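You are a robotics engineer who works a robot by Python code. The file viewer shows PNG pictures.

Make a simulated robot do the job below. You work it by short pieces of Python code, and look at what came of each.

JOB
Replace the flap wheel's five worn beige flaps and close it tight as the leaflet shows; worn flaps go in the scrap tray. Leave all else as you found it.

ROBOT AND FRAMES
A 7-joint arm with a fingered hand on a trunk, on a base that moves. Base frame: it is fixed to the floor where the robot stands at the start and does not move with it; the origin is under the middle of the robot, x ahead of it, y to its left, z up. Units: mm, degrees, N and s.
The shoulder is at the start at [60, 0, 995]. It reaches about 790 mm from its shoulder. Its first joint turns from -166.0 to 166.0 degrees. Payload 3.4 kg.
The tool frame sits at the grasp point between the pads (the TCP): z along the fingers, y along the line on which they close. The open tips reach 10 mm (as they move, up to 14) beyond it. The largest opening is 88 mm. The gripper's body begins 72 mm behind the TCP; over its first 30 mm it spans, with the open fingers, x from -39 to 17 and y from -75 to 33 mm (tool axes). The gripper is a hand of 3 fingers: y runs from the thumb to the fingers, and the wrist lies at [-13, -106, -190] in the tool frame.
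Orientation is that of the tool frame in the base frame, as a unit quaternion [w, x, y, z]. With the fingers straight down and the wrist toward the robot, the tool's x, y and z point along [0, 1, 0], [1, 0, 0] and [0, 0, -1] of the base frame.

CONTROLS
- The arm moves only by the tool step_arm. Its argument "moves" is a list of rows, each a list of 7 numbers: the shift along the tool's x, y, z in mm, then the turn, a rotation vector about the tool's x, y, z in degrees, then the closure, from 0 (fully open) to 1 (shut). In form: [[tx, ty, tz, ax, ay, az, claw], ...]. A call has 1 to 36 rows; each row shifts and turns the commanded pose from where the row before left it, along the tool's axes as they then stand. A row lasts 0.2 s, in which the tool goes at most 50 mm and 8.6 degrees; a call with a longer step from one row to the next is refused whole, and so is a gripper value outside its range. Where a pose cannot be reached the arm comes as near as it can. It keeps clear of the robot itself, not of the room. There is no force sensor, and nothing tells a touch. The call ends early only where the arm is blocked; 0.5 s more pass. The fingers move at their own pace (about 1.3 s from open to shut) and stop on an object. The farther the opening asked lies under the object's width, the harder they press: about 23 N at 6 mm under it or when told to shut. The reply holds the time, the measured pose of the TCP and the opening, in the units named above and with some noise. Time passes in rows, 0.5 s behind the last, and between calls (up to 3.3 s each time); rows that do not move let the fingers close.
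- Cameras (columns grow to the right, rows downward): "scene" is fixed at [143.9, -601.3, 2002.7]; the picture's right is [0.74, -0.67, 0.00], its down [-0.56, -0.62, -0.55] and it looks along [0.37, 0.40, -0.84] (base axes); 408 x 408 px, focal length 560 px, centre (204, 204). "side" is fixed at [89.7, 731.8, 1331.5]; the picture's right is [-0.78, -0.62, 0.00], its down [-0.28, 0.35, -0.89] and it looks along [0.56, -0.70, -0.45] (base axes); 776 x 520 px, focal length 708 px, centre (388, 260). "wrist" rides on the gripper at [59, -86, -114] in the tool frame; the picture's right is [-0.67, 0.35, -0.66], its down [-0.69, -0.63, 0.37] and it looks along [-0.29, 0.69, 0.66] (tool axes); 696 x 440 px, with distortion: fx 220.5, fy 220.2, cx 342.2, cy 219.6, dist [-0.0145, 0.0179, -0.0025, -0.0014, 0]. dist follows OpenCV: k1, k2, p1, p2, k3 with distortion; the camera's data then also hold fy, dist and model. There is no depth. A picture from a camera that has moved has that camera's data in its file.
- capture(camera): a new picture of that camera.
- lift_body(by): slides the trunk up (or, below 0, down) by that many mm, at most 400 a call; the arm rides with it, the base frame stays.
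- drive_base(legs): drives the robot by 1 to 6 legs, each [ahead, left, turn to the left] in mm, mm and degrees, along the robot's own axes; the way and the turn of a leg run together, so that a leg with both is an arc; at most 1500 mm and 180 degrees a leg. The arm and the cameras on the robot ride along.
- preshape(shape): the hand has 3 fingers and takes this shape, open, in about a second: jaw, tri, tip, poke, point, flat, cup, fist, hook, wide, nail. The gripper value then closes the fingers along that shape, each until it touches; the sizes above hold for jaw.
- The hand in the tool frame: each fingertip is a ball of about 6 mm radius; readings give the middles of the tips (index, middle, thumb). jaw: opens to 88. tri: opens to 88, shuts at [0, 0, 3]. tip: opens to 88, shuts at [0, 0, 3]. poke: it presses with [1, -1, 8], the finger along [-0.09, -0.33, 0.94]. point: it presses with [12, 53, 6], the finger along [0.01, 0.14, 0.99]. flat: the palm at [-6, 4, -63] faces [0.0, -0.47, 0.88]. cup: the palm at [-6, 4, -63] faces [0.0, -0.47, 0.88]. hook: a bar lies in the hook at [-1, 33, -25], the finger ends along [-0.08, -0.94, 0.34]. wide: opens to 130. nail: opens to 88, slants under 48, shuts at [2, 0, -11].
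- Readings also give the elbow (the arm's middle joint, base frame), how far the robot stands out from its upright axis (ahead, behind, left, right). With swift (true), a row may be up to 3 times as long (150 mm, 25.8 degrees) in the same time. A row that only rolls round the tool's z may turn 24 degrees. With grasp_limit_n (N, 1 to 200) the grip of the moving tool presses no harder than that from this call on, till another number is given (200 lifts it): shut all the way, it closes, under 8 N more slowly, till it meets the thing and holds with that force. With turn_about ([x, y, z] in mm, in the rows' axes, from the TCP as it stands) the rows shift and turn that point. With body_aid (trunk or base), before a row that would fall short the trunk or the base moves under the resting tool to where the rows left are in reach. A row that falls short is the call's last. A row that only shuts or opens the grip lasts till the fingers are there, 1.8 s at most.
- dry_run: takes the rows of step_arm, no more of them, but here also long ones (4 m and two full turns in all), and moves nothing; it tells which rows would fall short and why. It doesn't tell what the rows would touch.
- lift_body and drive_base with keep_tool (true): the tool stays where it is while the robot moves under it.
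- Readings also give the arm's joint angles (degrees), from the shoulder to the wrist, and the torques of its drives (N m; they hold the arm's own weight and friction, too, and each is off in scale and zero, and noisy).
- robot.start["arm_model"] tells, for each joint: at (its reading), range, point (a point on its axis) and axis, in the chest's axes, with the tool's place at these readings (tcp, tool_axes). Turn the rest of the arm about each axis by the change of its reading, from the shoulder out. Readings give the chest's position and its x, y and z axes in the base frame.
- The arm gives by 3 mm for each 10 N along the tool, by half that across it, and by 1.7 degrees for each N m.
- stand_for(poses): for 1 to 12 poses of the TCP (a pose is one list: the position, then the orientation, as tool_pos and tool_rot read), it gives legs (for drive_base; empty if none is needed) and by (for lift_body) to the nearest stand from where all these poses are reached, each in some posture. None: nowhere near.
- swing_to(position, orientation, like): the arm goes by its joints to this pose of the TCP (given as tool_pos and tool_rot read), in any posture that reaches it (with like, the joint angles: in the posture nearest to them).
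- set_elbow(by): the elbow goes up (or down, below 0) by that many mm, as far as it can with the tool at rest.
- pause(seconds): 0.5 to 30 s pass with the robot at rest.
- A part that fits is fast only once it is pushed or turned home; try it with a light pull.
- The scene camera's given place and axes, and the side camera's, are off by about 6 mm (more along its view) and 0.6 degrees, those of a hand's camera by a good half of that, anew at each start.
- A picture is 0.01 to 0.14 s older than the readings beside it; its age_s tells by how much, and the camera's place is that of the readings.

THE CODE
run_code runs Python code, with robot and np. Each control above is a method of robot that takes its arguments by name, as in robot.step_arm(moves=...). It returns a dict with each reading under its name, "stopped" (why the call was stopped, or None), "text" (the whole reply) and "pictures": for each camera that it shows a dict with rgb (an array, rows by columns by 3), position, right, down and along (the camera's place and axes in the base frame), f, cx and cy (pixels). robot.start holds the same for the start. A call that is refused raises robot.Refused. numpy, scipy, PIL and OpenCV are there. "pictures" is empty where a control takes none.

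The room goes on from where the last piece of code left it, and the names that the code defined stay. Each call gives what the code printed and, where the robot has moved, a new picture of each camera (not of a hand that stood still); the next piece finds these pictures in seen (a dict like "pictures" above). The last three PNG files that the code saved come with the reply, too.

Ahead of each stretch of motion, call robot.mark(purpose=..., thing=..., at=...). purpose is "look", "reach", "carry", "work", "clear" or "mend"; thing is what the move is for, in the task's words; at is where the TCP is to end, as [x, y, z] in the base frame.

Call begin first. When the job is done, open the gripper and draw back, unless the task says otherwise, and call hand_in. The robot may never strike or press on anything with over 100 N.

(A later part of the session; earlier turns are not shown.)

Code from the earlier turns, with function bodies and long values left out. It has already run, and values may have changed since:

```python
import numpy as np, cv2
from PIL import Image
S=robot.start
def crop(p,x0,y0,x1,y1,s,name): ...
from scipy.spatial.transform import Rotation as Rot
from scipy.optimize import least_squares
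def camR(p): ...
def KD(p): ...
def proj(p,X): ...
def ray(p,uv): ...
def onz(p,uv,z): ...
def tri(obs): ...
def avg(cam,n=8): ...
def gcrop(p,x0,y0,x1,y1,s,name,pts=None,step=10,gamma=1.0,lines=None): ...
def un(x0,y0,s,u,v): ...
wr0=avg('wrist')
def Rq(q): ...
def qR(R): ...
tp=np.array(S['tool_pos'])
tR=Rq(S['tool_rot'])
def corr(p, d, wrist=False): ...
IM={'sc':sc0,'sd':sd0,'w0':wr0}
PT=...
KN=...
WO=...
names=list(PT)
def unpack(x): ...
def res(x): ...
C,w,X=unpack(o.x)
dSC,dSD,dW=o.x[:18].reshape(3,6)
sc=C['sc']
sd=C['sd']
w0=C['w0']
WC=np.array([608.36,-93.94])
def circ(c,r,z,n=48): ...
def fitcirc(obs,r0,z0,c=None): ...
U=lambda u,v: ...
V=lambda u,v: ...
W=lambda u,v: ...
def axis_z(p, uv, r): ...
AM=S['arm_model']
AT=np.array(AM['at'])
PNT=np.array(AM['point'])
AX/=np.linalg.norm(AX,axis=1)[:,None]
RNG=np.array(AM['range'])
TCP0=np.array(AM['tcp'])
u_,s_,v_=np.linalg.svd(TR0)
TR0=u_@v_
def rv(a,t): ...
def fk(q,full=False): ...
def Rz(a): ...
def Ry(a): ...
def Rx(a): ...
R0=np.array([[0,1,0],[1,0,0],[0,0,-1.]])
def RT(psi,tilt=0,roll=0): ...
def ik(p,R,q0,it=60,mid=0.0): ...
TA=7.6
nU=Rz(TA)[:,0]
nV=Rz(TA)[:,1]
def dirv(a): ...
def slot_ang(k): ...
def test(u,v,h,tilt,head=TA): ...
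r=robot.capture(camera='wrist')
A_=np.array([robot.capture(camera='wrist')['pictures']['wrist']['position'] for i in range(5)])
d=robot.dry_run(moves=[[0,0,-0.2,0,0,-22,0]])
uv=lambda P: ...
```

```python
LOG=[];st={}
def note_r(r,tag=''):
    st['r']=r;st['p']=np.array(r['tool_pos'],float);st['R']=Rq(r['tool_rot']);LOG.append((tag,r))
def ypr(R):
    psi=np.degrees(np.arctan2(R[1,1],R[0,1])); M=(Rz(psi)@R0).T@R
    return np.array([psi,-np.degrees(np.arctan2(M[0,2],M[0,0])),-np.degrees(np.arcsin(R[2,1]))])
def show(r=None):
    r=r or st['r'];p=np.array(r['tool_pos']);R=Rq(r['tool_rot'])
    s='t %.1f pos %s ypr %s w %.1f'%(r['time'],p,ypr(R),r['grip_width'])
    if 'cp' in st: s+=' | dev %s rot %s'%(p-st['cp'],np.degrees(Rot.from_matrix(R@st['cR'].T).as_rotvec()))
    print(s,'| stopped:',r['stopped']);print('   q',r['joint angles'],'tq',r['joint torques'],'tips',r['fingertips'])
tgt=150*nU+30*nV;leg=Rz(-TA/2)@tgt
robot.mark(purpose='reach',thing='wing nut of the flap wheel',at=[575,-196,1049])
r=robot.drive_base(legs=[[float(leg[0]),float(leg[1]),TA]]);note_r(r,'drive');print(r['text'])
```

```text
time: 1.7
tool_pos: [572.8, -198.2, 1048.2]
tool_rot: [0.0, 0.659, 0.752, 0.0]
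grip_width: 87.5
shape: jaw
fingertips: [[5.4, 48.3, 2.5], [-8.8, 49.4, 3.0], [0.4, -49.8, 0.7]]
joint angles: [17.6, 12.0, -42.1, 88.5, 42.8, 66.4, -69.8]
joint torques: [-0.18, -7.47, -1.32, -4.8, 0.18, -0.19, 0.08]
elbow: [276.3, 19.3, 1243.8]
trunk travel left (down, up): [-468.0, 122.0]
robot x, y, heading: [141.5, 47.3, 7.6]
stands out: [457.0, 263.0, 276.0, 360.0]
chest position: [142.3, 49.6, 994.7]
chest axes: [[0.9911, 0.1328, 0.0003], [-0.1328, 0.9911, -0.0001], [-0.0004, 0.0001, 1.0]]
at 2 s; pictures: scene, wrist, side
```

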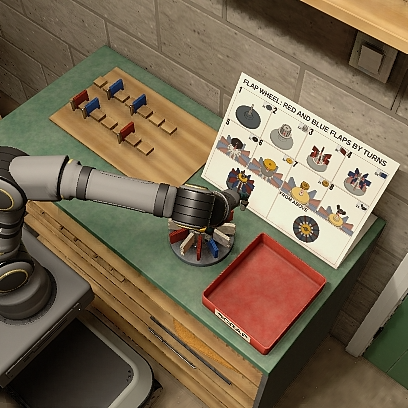

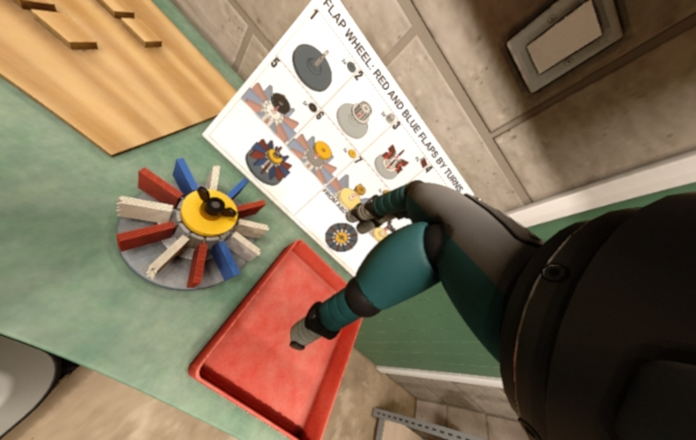

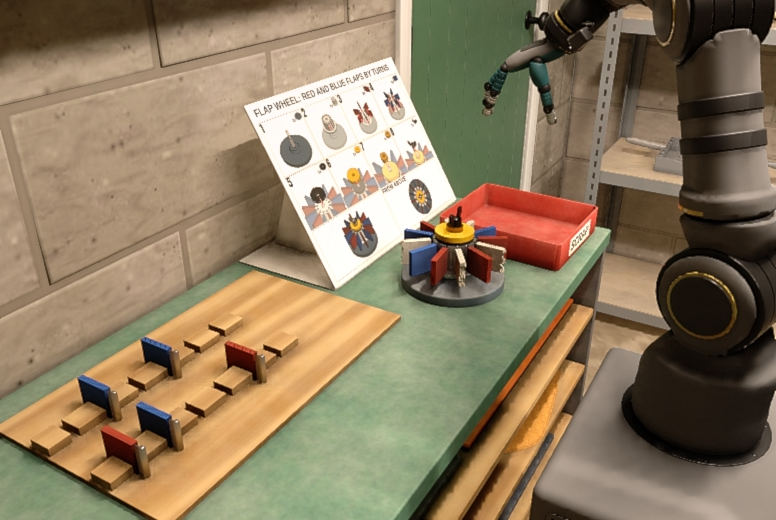

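```python
from scipy.spatial.transform import Slerp
VIEWS={}
def keep(name,n=4,cams=('wrist','side','scene')):
    VIEWS[name]={c:avg(c,n) for c in cams};VIEWS[name]['r']=st['r'];VIEWS[name]['cp']=st['cp'].copy();VIEWS[name]['cR']=st['cR'].copy();return VIEWS[name]
st['cp']=st['p'].copy();st['cR']=RT(7.6);st['c']=0.
keep('drive')
def cl(w): return float(np.clip(1-w/88.,0,1))
def seg(p1,R1,c1=None,v=40,w=8,start=None,ease=True,n=None):
    p0,Ra,c0=start or (st['cp'],st['cR'],st['c'])
    p1=np.array(p1,float);c1=c0 if c1 is None else c1
    r=Rot.from_matrix(Ra.T@R1).as_rotvec();L=max(np.linalg.norm(p1-p0)/v,np.degrees(np.linalg.norm(r))/w)
    if n is None: n=max(1,int(np.ceil(L+(1 if ease and L>1.5 else 0))))
    wt=np.ones(n)
    if ease and n>=3: wt[0]=wt[-1]=.5
    s=np.cumsum(wt)/wt.sum()
    return [(p0+(p1-p0)*t,Ra@Rot.from_rotvec(r*t).as_matrix(),c0+(c1-c0)*t) for t in s]
def curve(wps,v=40,w=8,start=None,rad=25):
    # flowing path through waypoints (p,(psi,tilt),closure), corners rounded
    p0,Ra,c0=start or (st['cp'],st['cR'],st['c']);y=ypr(Ra)
    W=[np.r_[p0,y,c0]]+[np.r_[p,(list(a)+[0,0])[:3],c] for p,a,c in wps];W=np.array(W,float)
    pts=[W[0]]
    for i in range(1,len(W)-1):
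        a,b,c=W[i-1],W[i],W[i+1]
        fa=min(.45,rad/max(np.linalg.norm(b[:3]-a[:3]),1e-6));fc=min(.45,rad/max(np.linalg.norm(c[:3]-b[:3]),1e-6))
        A=b+(a-b)*fa;Cq=b+(c-b)*fc
        for t in np.linspace(0,1,9): pts.append((1-t)**2*A+2*t*(1-t)*b+t*t*Cq)
    pts.append(W[-1]);pts=np.array(pts);d=np.diff(pts,axis=0)
    cost=np.maximum(np.linalg.norm(d[:,:3],axis=1)/v,np.linalg.norm(d[:,3:6],axis=1)/w)+1e-9
    cs=np.r_[0,np.cumsum(cost)];n=max(1,int(np.ceil(cs[-1]+1)));wt=np.ones(n)
    if n>=3: wt[0]=wt[-1]=.5
    s=np.cumsum(wt)/wt.sum()*cs[-1];Q=np.array([np.interp(s,cs,pts[:,j]) for j in range(7)]).T
    return [(q[:3],RT(q[3],q[4],q[5]),q[6]) for q in Q]
def rows_of(path):
    p,R=st['cp'],st['cR'];rows=[]
    for p1,R1,c in path:
        t=R.T@(p1-p);a=np.degrees(Rot.from_matrix(R.T@R1).as_rotvec())
        rows.append([round(float(x),4) for x in np.r_[t,a,np.clip(c,0,1)]]);p,R=p1,R1
    return rows
def run(path,tag='',quiet=False,**kw):
    for i in range(0,len(path),36):
        part=path[i:i+36];r=robot.step_arm(moves=rows_of(part),**kw)
        st['cp'],st['cR'],st['c']=part[-1][0].copy(),part[-1][1].copy(),part[-1][2];note_r(r,tag)
        if r['stopped']: print('STOPPED',r['text']);raise RuntimeError('stopped')
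    if not quiet: show()
    return r
def dry(path):
    print(robot.dry_run(moves=rows_of(path[:36]))['text'])
def grip(c,n=1,start=None):
    p0,Ra,_=start or (st['cp'],st['cR'],st['c']);return [(p0,Ra,c)]*n
tgt=np.r_[WC,945]
path=curve([(np.r_[WC,975],(13.3,0),cl(45)),(tgt,(13.3,0),cl(38))]);print(len(path));dry(path)
robot.mark(purpose='reach',thing='wing nut',at=tgt.tolist())
run(path,'over nut');v=keep('overnut')
gcrop(v['wrist'],200,150,420,370,6,'a.png',gamma=.7)
gcrop(v['side'],400,130,540,270,8,'b.png',gamma=.7)
```

```text
5
every row is in reach
fingertips at the last pose, as now bent (base frame): [[655.0, -78.0, 943.0], [659.0, -91.0, 942.0], [560.0, -105.0, 944.0]]
t 3.9 pos [606.9 -93.4 942.7] ypr [13.24 -0.07 -0.09] w 37.3 | dev [-1.46  0.54 -2.3 ] rot [ 0.09 -0.07 -0.06] | stopped: None
   q [7.8, 8.5, -33.4, 110.7, 46.3, 43.8, -74.7] tq [-0.46, -6.54, -0.8, -5.04, 0.1, -0.09, 0.14] tips [[4.9, 24.6, 3.4], [-8.7, 25.7, 3.2], [0.1, -26.0, 2.7]]
at 4 s; pictures: scene, wrist, side, a.png, b.png
```

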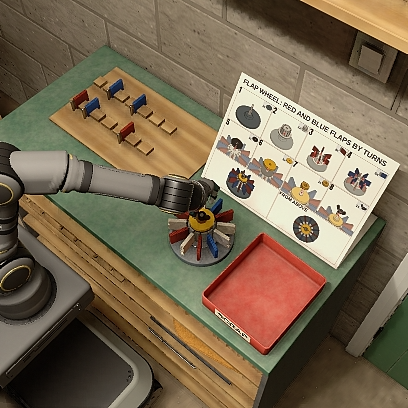

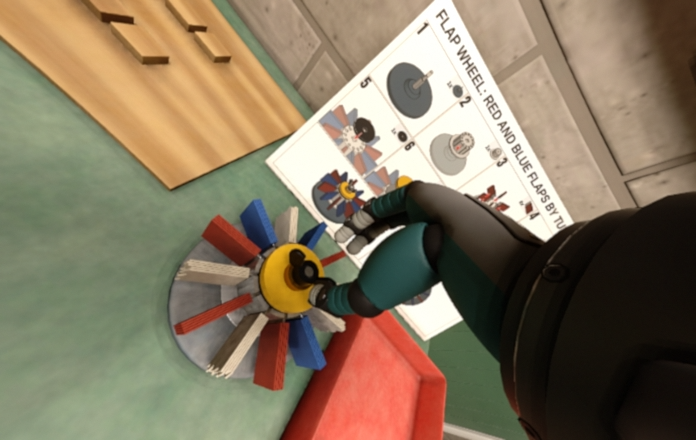

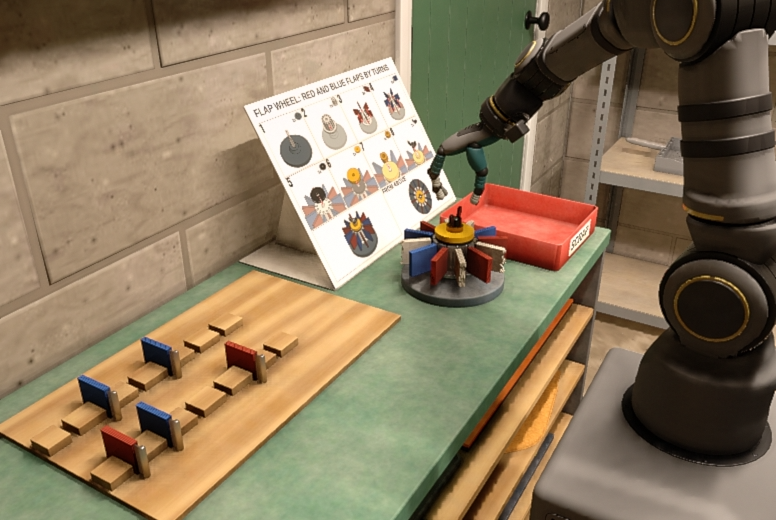

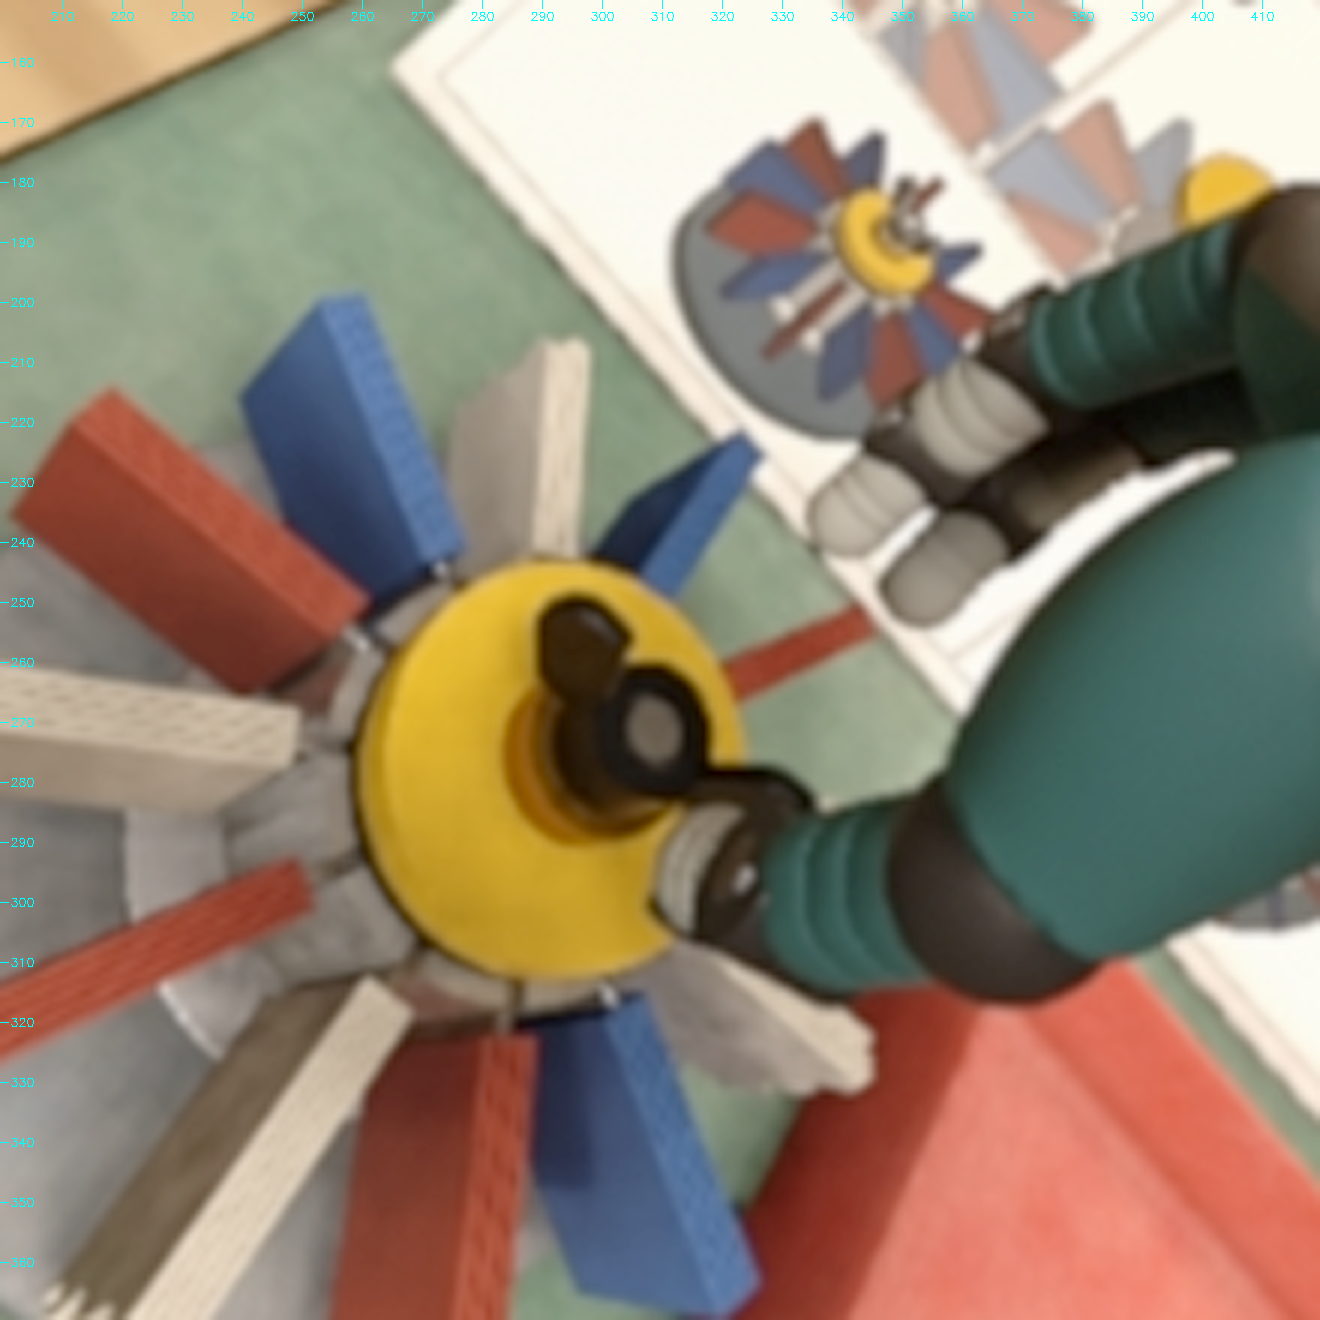

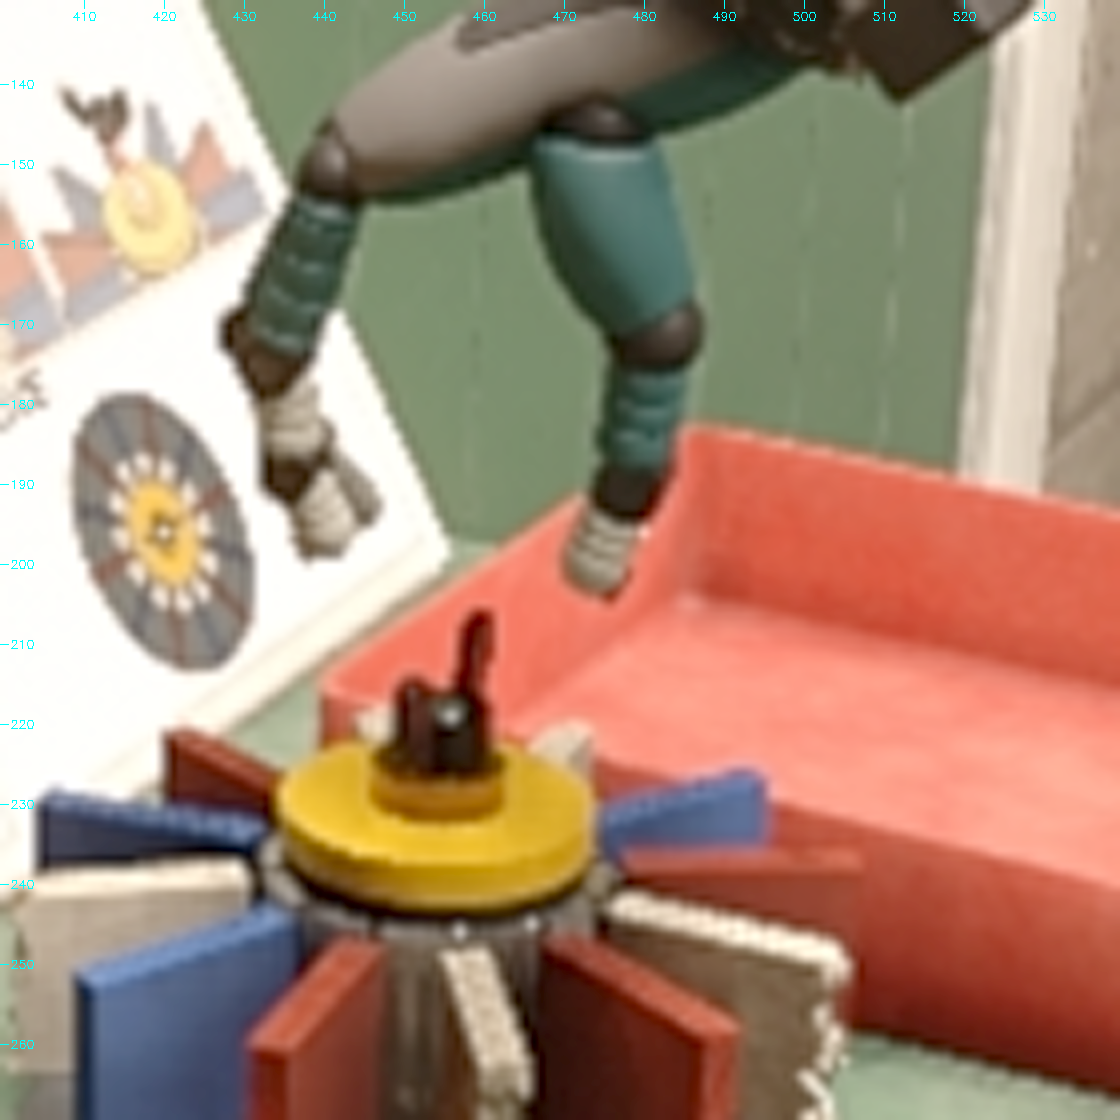

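```python
def toolfrom(p):
    # tool pose implied by the wrist camera's stated pose
    Rc=camR(p).T;R=Rc@CT_R.T;return p['position']-R@CT_p,R
CT_R=tR.T@camR(wr0).T;CT_p=tR.T@(wr0['position']-tp);print(CT_p,CT_R)
for tag,r in LOG:
    if 'wrist' in r['pictures']:
        p=r['pictures']['wrist'];R=Rq(r['tool_rot']);print(tag,R.T@(p['position']-r['tool_pos']),p['position'])
for n in VIEWS: print(n,VIEWS[n]['wrist']['position'],toolfrom(VIEWS[n]['wrist'])[0])
print(seen['wrist']['position'],toolfrom(seen['wrist'])[0])
w1=corr(VIEWS['drive']['wrist'],dW);w2=corr(VIEWS['overnut']['wrist'],dW)
def tipsW(): return np.array([np.r_[WC,w[2]]+w[4]*dirv(w[3]-30*k) for k in range(12)])
allp=np.r_[np.array(list(X.values())),tipsW()]
gcrop(w1,100,110,370,300,5,'a.png',pts=proj(w1,allp),gamma=.8)
gcrop(w2,155,150,385,400,5,'b.png',pts=proj(w2,allp),gamma=.8)
```

```text
[  59.04  -86.13 -113.3 ] [[-0.67 -0.68 -0.29]
 [ 0.35 -0.63  0.69]
 [-0.66  0.37  0.66]]
drive [ 479.7 -151.1 1161.8] [ 572.98 -197.8  1048.4 ]
overnut [ 508.9  -55.9 1056.4] [606.38 -93.38 943.11]
[ 508.9  -55.9 1056.4] [606.38 -93.38 943.11]
at 4 s; pictures: a.png, b.png
```

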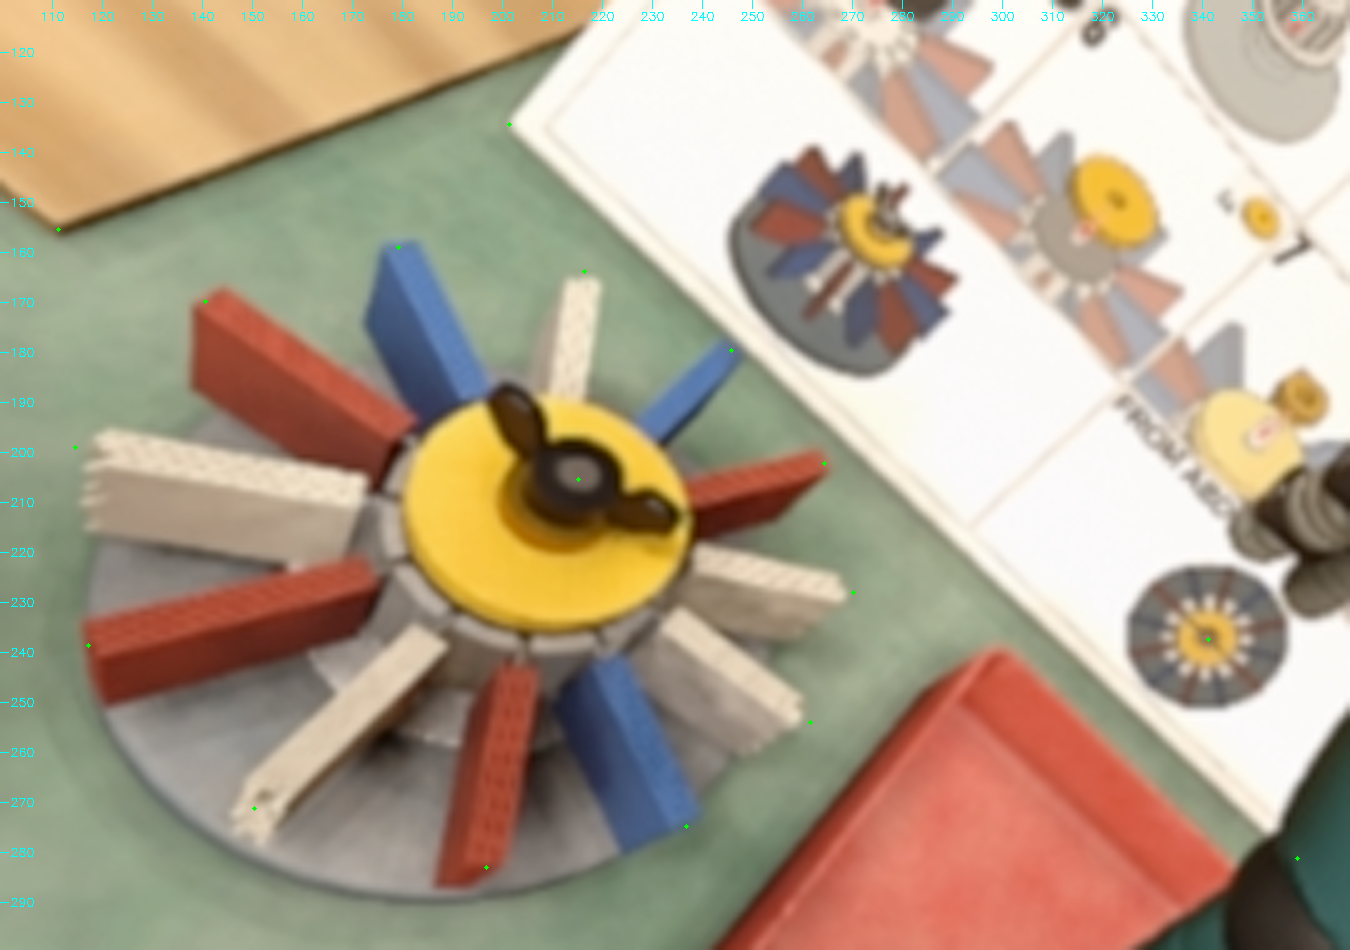

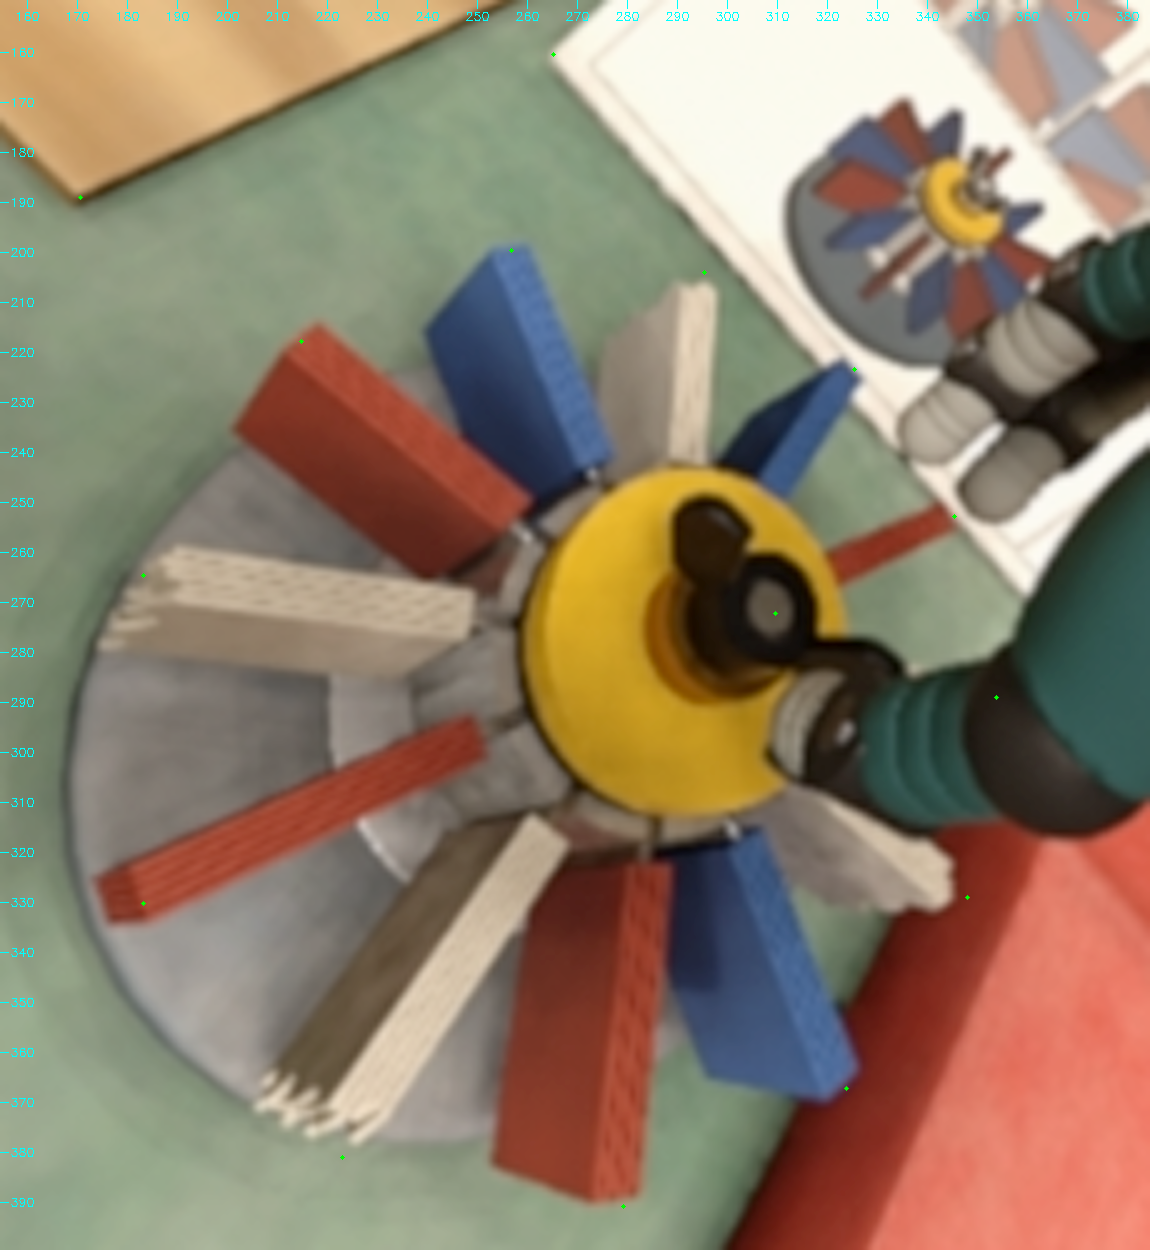

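```python
IM['w1']=VIEWS['drive']['wrist'];IM['w2']=VIEWS['overnut']['wrist']
A1=lambda u,v:un(100,110,5,u,v);A2=lambda u,v:un(155,150,5,u,v);A3=lambda u,v:un(200,150,6,u,v)
PT['spindle'].update(w1=A1(574,471),w2=A3(653,729))
PT['lBL'].update(w1=A1(507,122),w2=A2(548,58));PT['bFR'].update(w1=A1(59,227),w2=A2(76,198));PT['lab'].update(w1=A1(1208,637))
WO+= [('w1',11,A1(400,243)),('w1',10,A1(211,296)),('w1',8,A1(86,644)),('w1',5,A1(683,821)),('w1',2,A1(825,459)),('w1',6,A1(484,864)),
      ('w2',11,A2(510,247)),('w2',10,A2(303,337)),('w2',8,A2(140,897)),('w2',6,A2(617,1197)),('w2',5,A2(843,1085)),('w2',2,A2(951,514)),('w2',1,A2(853,368))]
def tipsof(name):
    v=VIEWS[name];r=v['r'];p=(np.array(r['tool_pos'])+toolfrom(v['wrist'])[0])/2;R=Rq(r['tool_rot']);return np.array([p+R@np.array(t) for t in r['fingertips']])
t2=tipsof('overnut')
KN+=[('sd',t2[0],un(400,130,8,322,528),.7),('sd',t2[2],un(400,130,8,596,565),.7)]
# tips seen by the hand camera: (tool-frame point, pixel)
KT=[(np.array([4.9,24.6,3.4]),A3(850,514)),(np.array([-8.7,25.7,3.2]),A3(922,585))]
KN=[k for k in KN if k[0]!='w0']
def wview(p,dW,n=None):
    q=corr(p,dW)
    if n is not None: q=corr(q,n)
    return q
WRN=dict(wr0);WRN['position']=CT_p.copy();WRN['right'],WRN['down'],WRN['along']=CT_R.T
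def BA():
    global names,C,w,X,dSC,dSD,dW,sc,sd,WC,WT
    names=list(PT);wv=[k for k in IM if k[0]=='w'];nw=len(wv)
    def unpack(x):
        C={'sc':corr(IM['sc'],x[:6]),'sd':corr(IM['sd'],x[6:12])}
        for i,k in enumerate(wv): C[k]=wview(IM[k],x[12:18],x[23+6*i:29+6*i])
        return C,x[18:23],dict(zip(names,x[23+6*nw:].reshape(-1,3)))
    def res(x):
        C,w,X=unpack(x); r=[x[0:12]/np.array([5,5,8,.5,.5,.5]*2),x[12:18]/np.array([2.5,2.5,3,.3,.3,.3]),x[23:23+6*nw]/np.array([.4,.4,.4,.08,.08,.08]*nw)]
        for k in C:
            ns=[n for n in names if k in PT[n]]
            if ns: r.append(((proj(C[k],[X[n] for n in ns])-[PT[n][k] for n in ns])/.5).ravel())
            ws=[o for o in WO if o[0]==k]
            if ws: r.append(((proj(C[k],[np.r_[w[:3]]+w[4]*dirv(w[3]-30*o[1]) for o in ws])-[o[2] for o in ws])/.6).ravel())
        for k,Xk,uv_,s in KN: r.append((proj(C[k],Xk)[0]-uv_)/s)
        wt=corr(WRN,x[12:18])
        for Xk,uv_ in KT: r.append((proj(wt,Xk)[0]-uv_)/1.)
        r.append((X['spindle'][:2]-w[:2])/.2)
        z=np.array([X[n][2] for n in ['oR1','oB1','oR2','oB2','oB3']]); r.append((z-z.mean())/.3)
        r.append([(X['lBL'][2]-X['lBR'][2])/.5,(X['lTL'][2]-X['lTR'][2])/.5,(X['bFR'][2]+40-z.mean())/3])
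        return np.concatenate(r)
    x0=np.r_[dSC,dSD,dW,w,np.zeros(6*nw),np.concatenate([X[n] if n in X else tri([(IM[k],uv_) for k,uv_ in PT[n].items()])[0] for n in names])]
    o=least_squares(res,x0,loss='soft_l1',x_scale='jac',max_nfev=40);C,w,X=unpack(o.x)
    dSC,dSD,dW=o.x[:18].reshape(3,6);sc=C['sc'];sd=C['sd'];WC=w[:2].copy();WT=corr(WRN,dW)
    cov=np.linalg.inv(o.jac.T@o.jac);sg=np.sqrt(np.diag(cov))
    print(o.x[:18].reshape(3,6),'\nwheel',w,'rms',np.sqrt(np.mean(o.fun**2)),'\nsig',sg[12:23]);print('spindle',X['spindle'],'board',X['bFR'],'table',X['tFR'])
    print('tips res',[proj(WT,a)[0]-b for a,b in KT])
BA()
```

```text
[[ 0.7  -5.83  4.11 -0.14  0.37  0.03]
 [ 2.02  3.33 -2.68 -0.18  0.23  0.01]
 [-0.48 -2.25 -2.11  0.12 -0.26  0.03]] 
wheel [608.17 -92.56 872.82  42.47  81.6 ] rms 0.6620239958569294 
sig [0.67 0.81 1.25 0.15 0.15 0.13 0.92 0.87 1.01 0.18 0.29]
spindle [608.14 -92.48 906.64] board [602.86  46.79 805.38] table [ 491.51 -434.36  799.99]
tips res [array([-0.05,  0.29]), array([ 0.04, -1.28])]
at 4 s; pictures: none, as the robot has not moved
```

```python
st['cp']=np.array([606.65,-93.4,942.9])   # take the commanded pose as the one that was measured
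NUT=np.r_[WC,906.8]
robot.mark(purpose='reach',thing='wing nut',at=NUT.tolist())
p=seg(NUT,RT(13.3),cl(32),v=14)
p+=grip(1.0,1,p[-1])
run(p,'grip nut');v=keep('nutgrip')
print(toolfrom(v['wrist'])[0])
gcrop(v['wrist'],240,180,400,340,7,'a.png',gamma=.6)
gcrop(v['side'],410,170,510,270,10,'b.png',gamma=.7)
```

```text
t 6.5 pos [611.2 -92.9 907.5] ypr [13.24 -0.07 -0.09] w 11.9 | dev [ 3.03 -0.34  0.7 ] rot [ 0.09 -0.07 -0.06] | stopped: None
   q [9.8, 12.9, -31.4, 112.8, 53.9, 40.5, -82.2] tq [-0.01, -7.75, -1.28, -4.17, 0.12, -0.03, 0.03] tips [[4.7, 9.3, 2.8], [-9.0, 7.8, 3.6], [0.4, -17.0, 1.5]]
[610.99 -93.17 908.92]
at 7 s; pictures: scene, wrist, side, a.png, b.png
```

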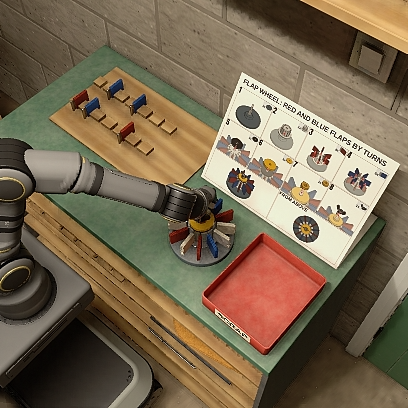

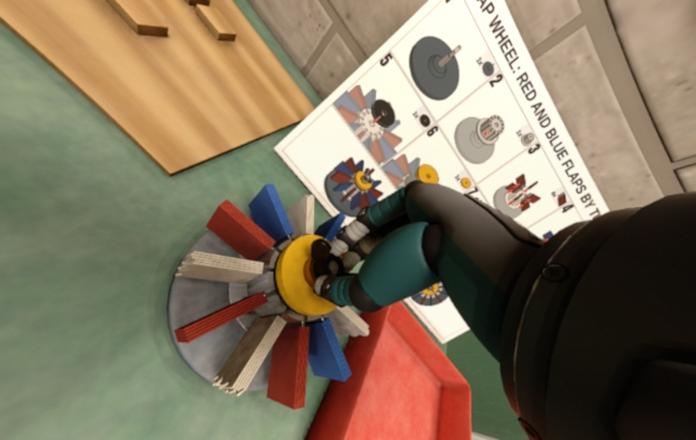

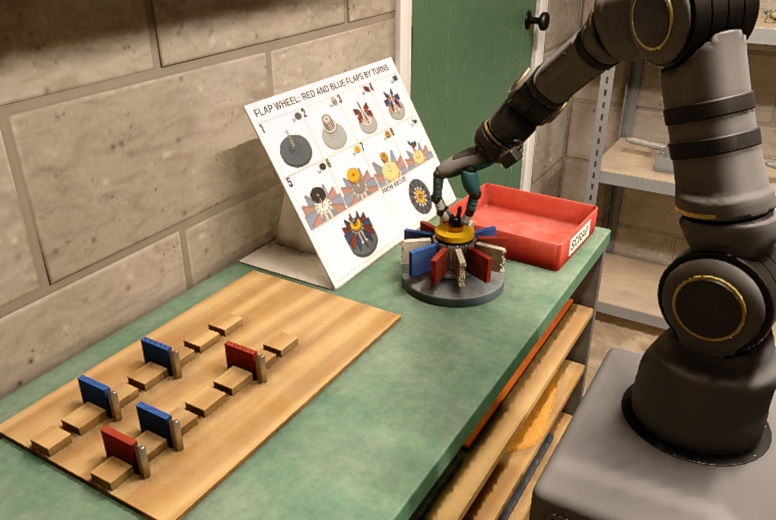

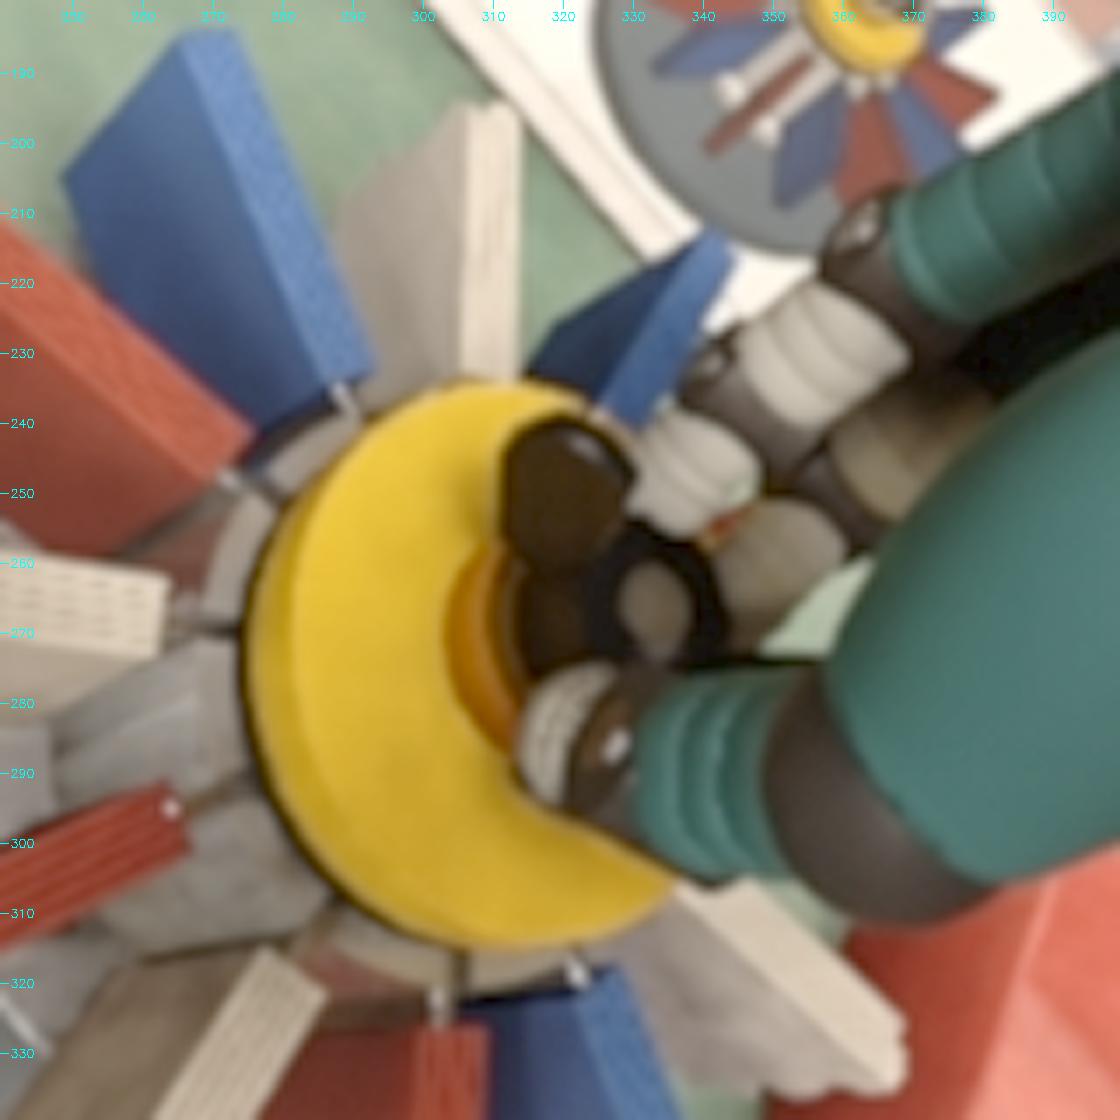

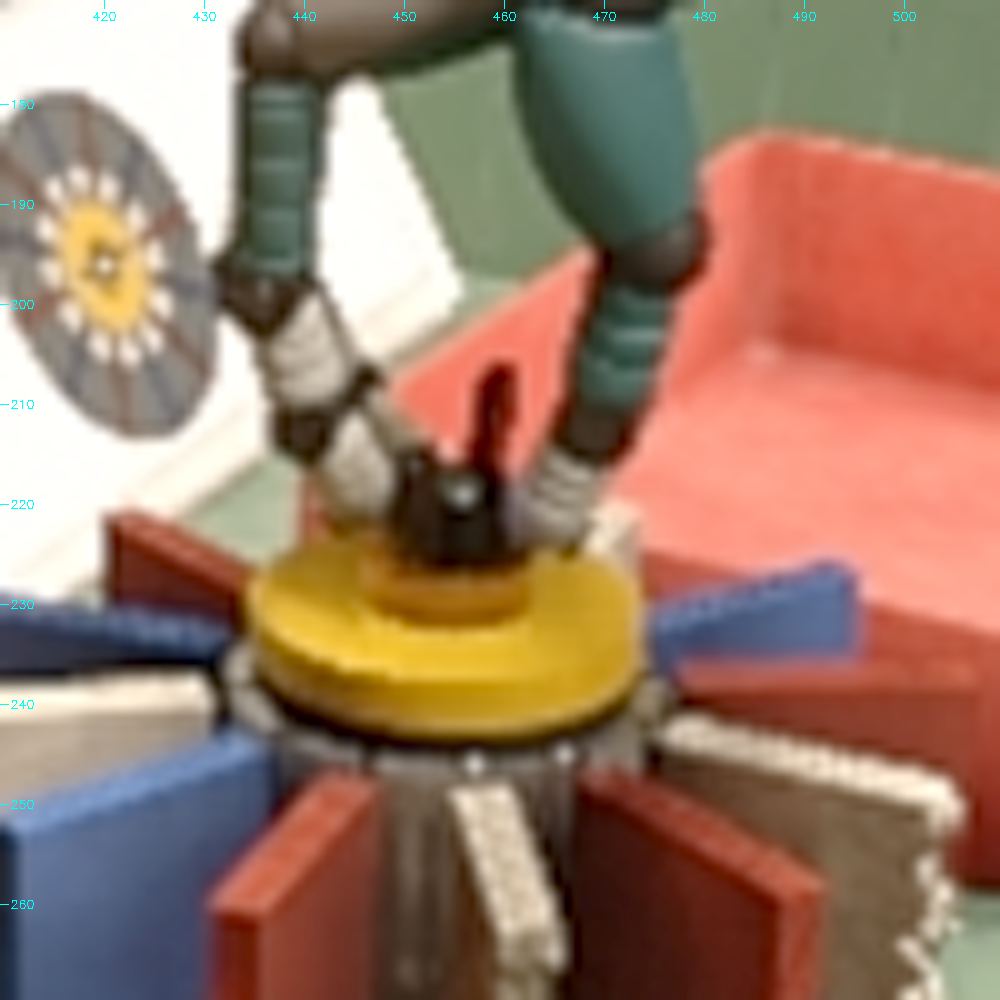

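```python
def fkr(r):
    t,R=fk(np.array(r['joint angles']));A=np.array(r['chest axes']).T;return np.array(r['chest position'])+A@t,A@R
for tag,r in [('start',S)]+LOG:
    t,R=fkr(r);print(tag,r['tool_pos'],t,ypr(R),r['chest position'],r['trunk travel left (down, up)'],r['robot x, y, heading'],r['chest axes'],r['tool_rot'],list(r['pictures']))
print(st['r']['text'])
wv=wview(v['wrist'],dW);print(onz(wv,un(240,180,7,655,605),906.6))
print(robot.dry_run(moves=[[0,0,0,0,0,0,1]])['text'])
print([st['cp']+st['cR']@np.array(t) for t in st['r']['fingertips']])
```

```text
start [393.6, -301.8, 1049.0] [ 395.36 -300.99 1047.36] [ 0.03  0.04 -0.02] [0.7, 0.7, 993.7] [-468.0, 122.0] [-2.9, -1.7, 0.2] [[1.0, 0.0, 0.0005], [0.0, 1.0, -0.0001], [-0.0005, 0.0001, 1.0]] [0.0, 0.706, 0.708, 0.0] ['scene', 'wrist', 'side']
drive [572.8, -198.2, 1048.2] [ 573.52 -196.99 1048.28] [ 7.67  0.04 -0.01] [142.3, 49.6, 994.7] [-468.0, 122.0] [141.5, 47.3, 7.6] [[0.9911, 0.1328, 0.0003], [-0.1328, 0.9911, -0.0001], [-0.0004, 0.0001, 1.0]] [0.0, 0.659, 0.752, 0.0] []
over nut [606.9, -93.4, 942.7] [607.24 -92.31 944.37] [13.26  0.08 -0.06] [142.2, 49.7, 994.7] [-468.0, 122.0] [141.4, 47.2, 7.6] [[0.9912, 0.1326, 0.0004], [-0.1326, 0.9912, -0.0002], [-0.0004, 0.0002, 1.0]] [0.0, 0.621, 0.784, 0.001] []
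grip nut [611.2, -92.9, 907.5] [612.21 -91.58 908.98] [13.17 -0.01 -0.09] [142.4, 49.7, 994.7] [-468.0, 122.0] [141.4, 47.2, 7.6] [[0.9912, 0.1326, 0.0002], [-0.1326, 0.9912, -0.0002], [-0.0003, 0.0002, 1.0]] [0.0, 0.621, 0.784, 0.001] []
time: 6.5
tool_pos: [611.2, -92.9, 907.5]
tool_rot: [0.0, 0.621, 0.784, 0.001]
grip_width: 11.9
shape: jaw
fingertips: [[4.7, 9.3, 2.8], [-9.0, 7.8, 3.6], [0.4, -17.0, 1.5]]
joint angles: [9.8, 12.9, -31.4, 112.8, 53.9, 40.5, -82.2]
joint torques: [-0.01, -7.75, -1.28, -4.17, 0.12, -0.03, 0.03]
elbow: [288.3, 33.6, 1240.8]
joints allow a turn about the tool's z of: [20.0, -130.0]
trunk travel left (down, up): [-468.0, 122.0]
robot x, y, heading: [141.4, 47.2, 7.6]
stands out: [488.0, 263.0, 276.0, 273.0]
chest position: [142.4, 49.7, 994.7]
chest axes: [[0.9912, 0.1326, 0.0002], [-0.1326, 0.9912, -0.0002], [-0.0003, 0.0002, 1.0]]
[608.55 -93.66 906.6 ]
every row is in reach
fingertips at the last pose, as now bent (base frame): [[618.0, -86.0, 906.0], [619.0, -100.0, 906.0], [593.0, -97.0, 907.0]]
[array([616.14, -85.84, 904.  ]), array([617.83, -99.52, 903.2 ]), array([591.53, -96.08, 905.3 ])]
at 7 s; pictures: scene, wrist, side
```

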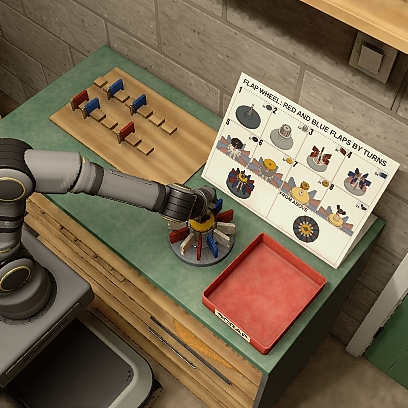

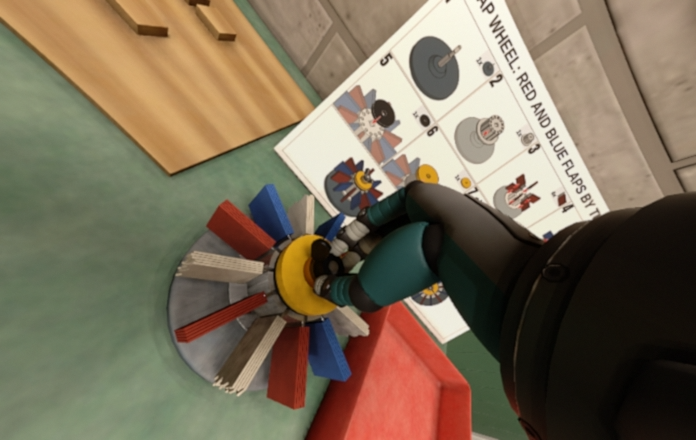

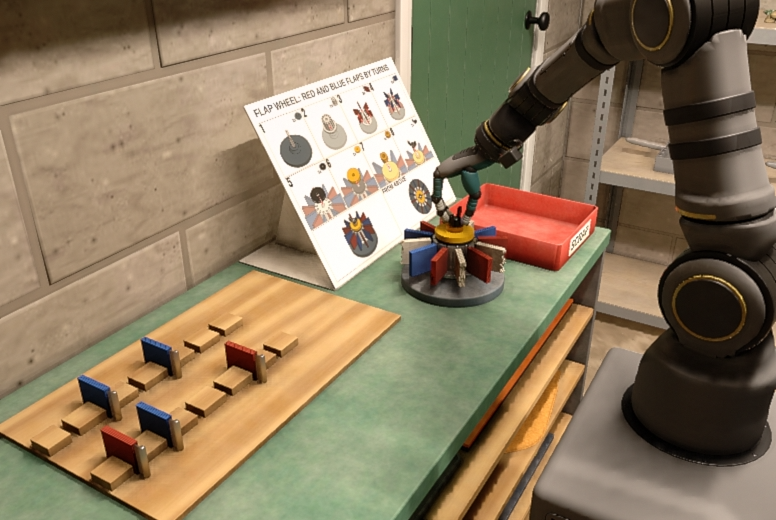

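```python
import re,json
def true_cmd(n=14):
    rng=np.random.default_rng(1);E=[];T=np.array(st['r']['fingertips'])
    for i in range(n):
        d=rng.uniform(-2,2,3);t=robot.dry_run(moves=[[*d,0,0,0,st['c']]])['text']
        F=np.array(json.loads(re.search(r'base frame\): (\[\[.*\]\])',t).group(1)))
        E.append((F-(st['cp']+(T+d)@st['cR'].T)).mean(0))
    return np.mean(E,0)
e=true_cmd();print(e);st['cp']=st['cp']+e;print(st['cp'])
NUT=np.r_[608.3,-93.0,907.5]
p=seg(NUT,RT(103.3),w=15);print(len(p));dry(p)
p2=seg(NUT,RT(13.3),start=p[-1],w=20);p2+=seg(NUT,RT(-76.7),start=p2[-1],w=20);p2+=seg(NUT,RT(-106.7),start=p2[-1],w=20);dry(p+p2)
```

```text
[ 1.44 -0.48  2.08]
[609.6  -93.04 908.88]
7
every row is in reach
fingertips at the last pose, as now bent (base frame): [[602.0, -85.0, 905.0], [616.0, -84.0, 905.0], [613.0, -109.0, 906.0]]
every row is in reach
fingertips at the last pose, as now bent (base frame): [[611.0, -103.0, 905.0], [598.0, -97.0, 905.0], [614.0, -77.0, 906.0]]
at 7 s; pictures: scene, wrist, side
```

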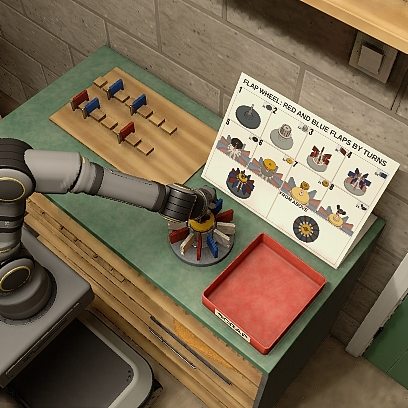

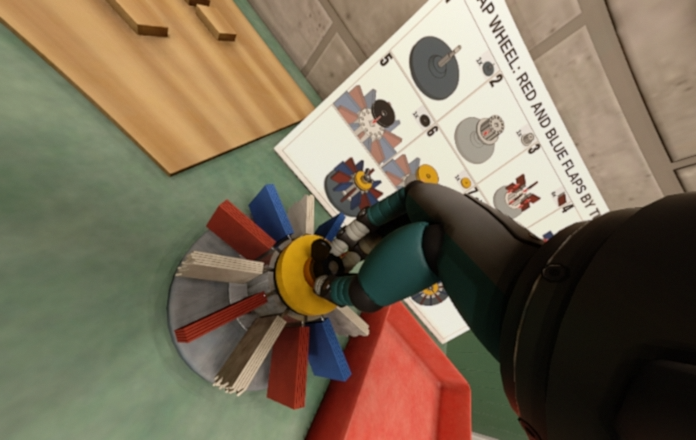

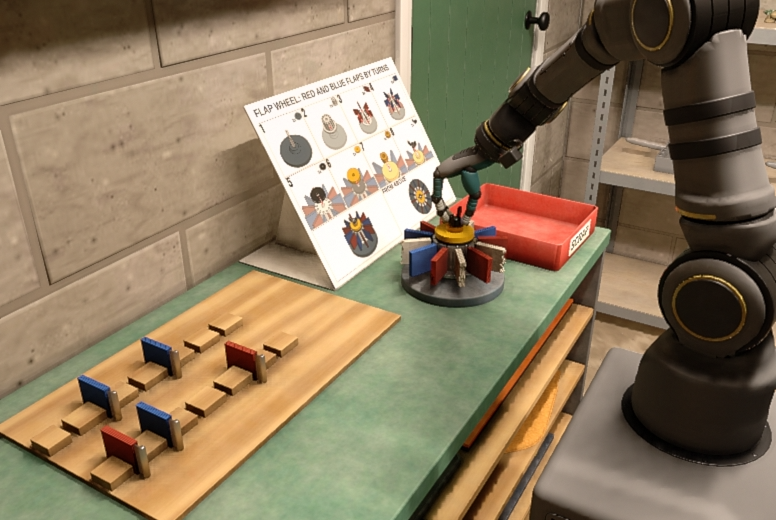

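```python
NUT=np.r_[608.3,-93.0,908.0]
robot.mark(purpose='work',thing='wing nut (unscrew)',at=NUT.tolist())
run(seg(NUT,RT(38.3),w=8),'crack');v=keep('crack')
def pair(v,name='a.png',wb=(240,180,400,340),sb=(400,180,515,295)):
    a=gcrop(v['wrist'],*wb,5,None,gamma=.6);b=gcrop(v['side'],*sb,7,None,gamma=.7);h=max(a.shape[0],b.shape[0])
    pad=lambda c:np.pad(c,((0,h-c.shape[0]),(0,0),(0,0)));Image.fromarray(np.hstack([pad(a),pad(b)])).save(name)
pair(v);print(toolfrom(v['wrist'])[0],fkr(st['r'])[0])
```

```text
t 8.1 pos [611.3 -94.  908. ] ypr [37.95  0.11 -0.31] w 8.0 | dev [ 3. -1.  0.] rot [ 0.11 -0.31 -0.35] | stopped: None
   q [17.9, 21.4, -28.2, 101.8, 54.8, 60.8, -102.9] tq [-0.55, -7.63, -0.62, -3.08, -0.14, 1.13, 0.18] tips [[4.5, 10.0, 3.6], [-8.6, 4.0, 1.7], [1.1, -14.0, 2.3]]
[610.14 -94.03 908.82] [611.84 -93.19 909.02]
at 8 s; pictures: scene, wrist, side, a.png
```

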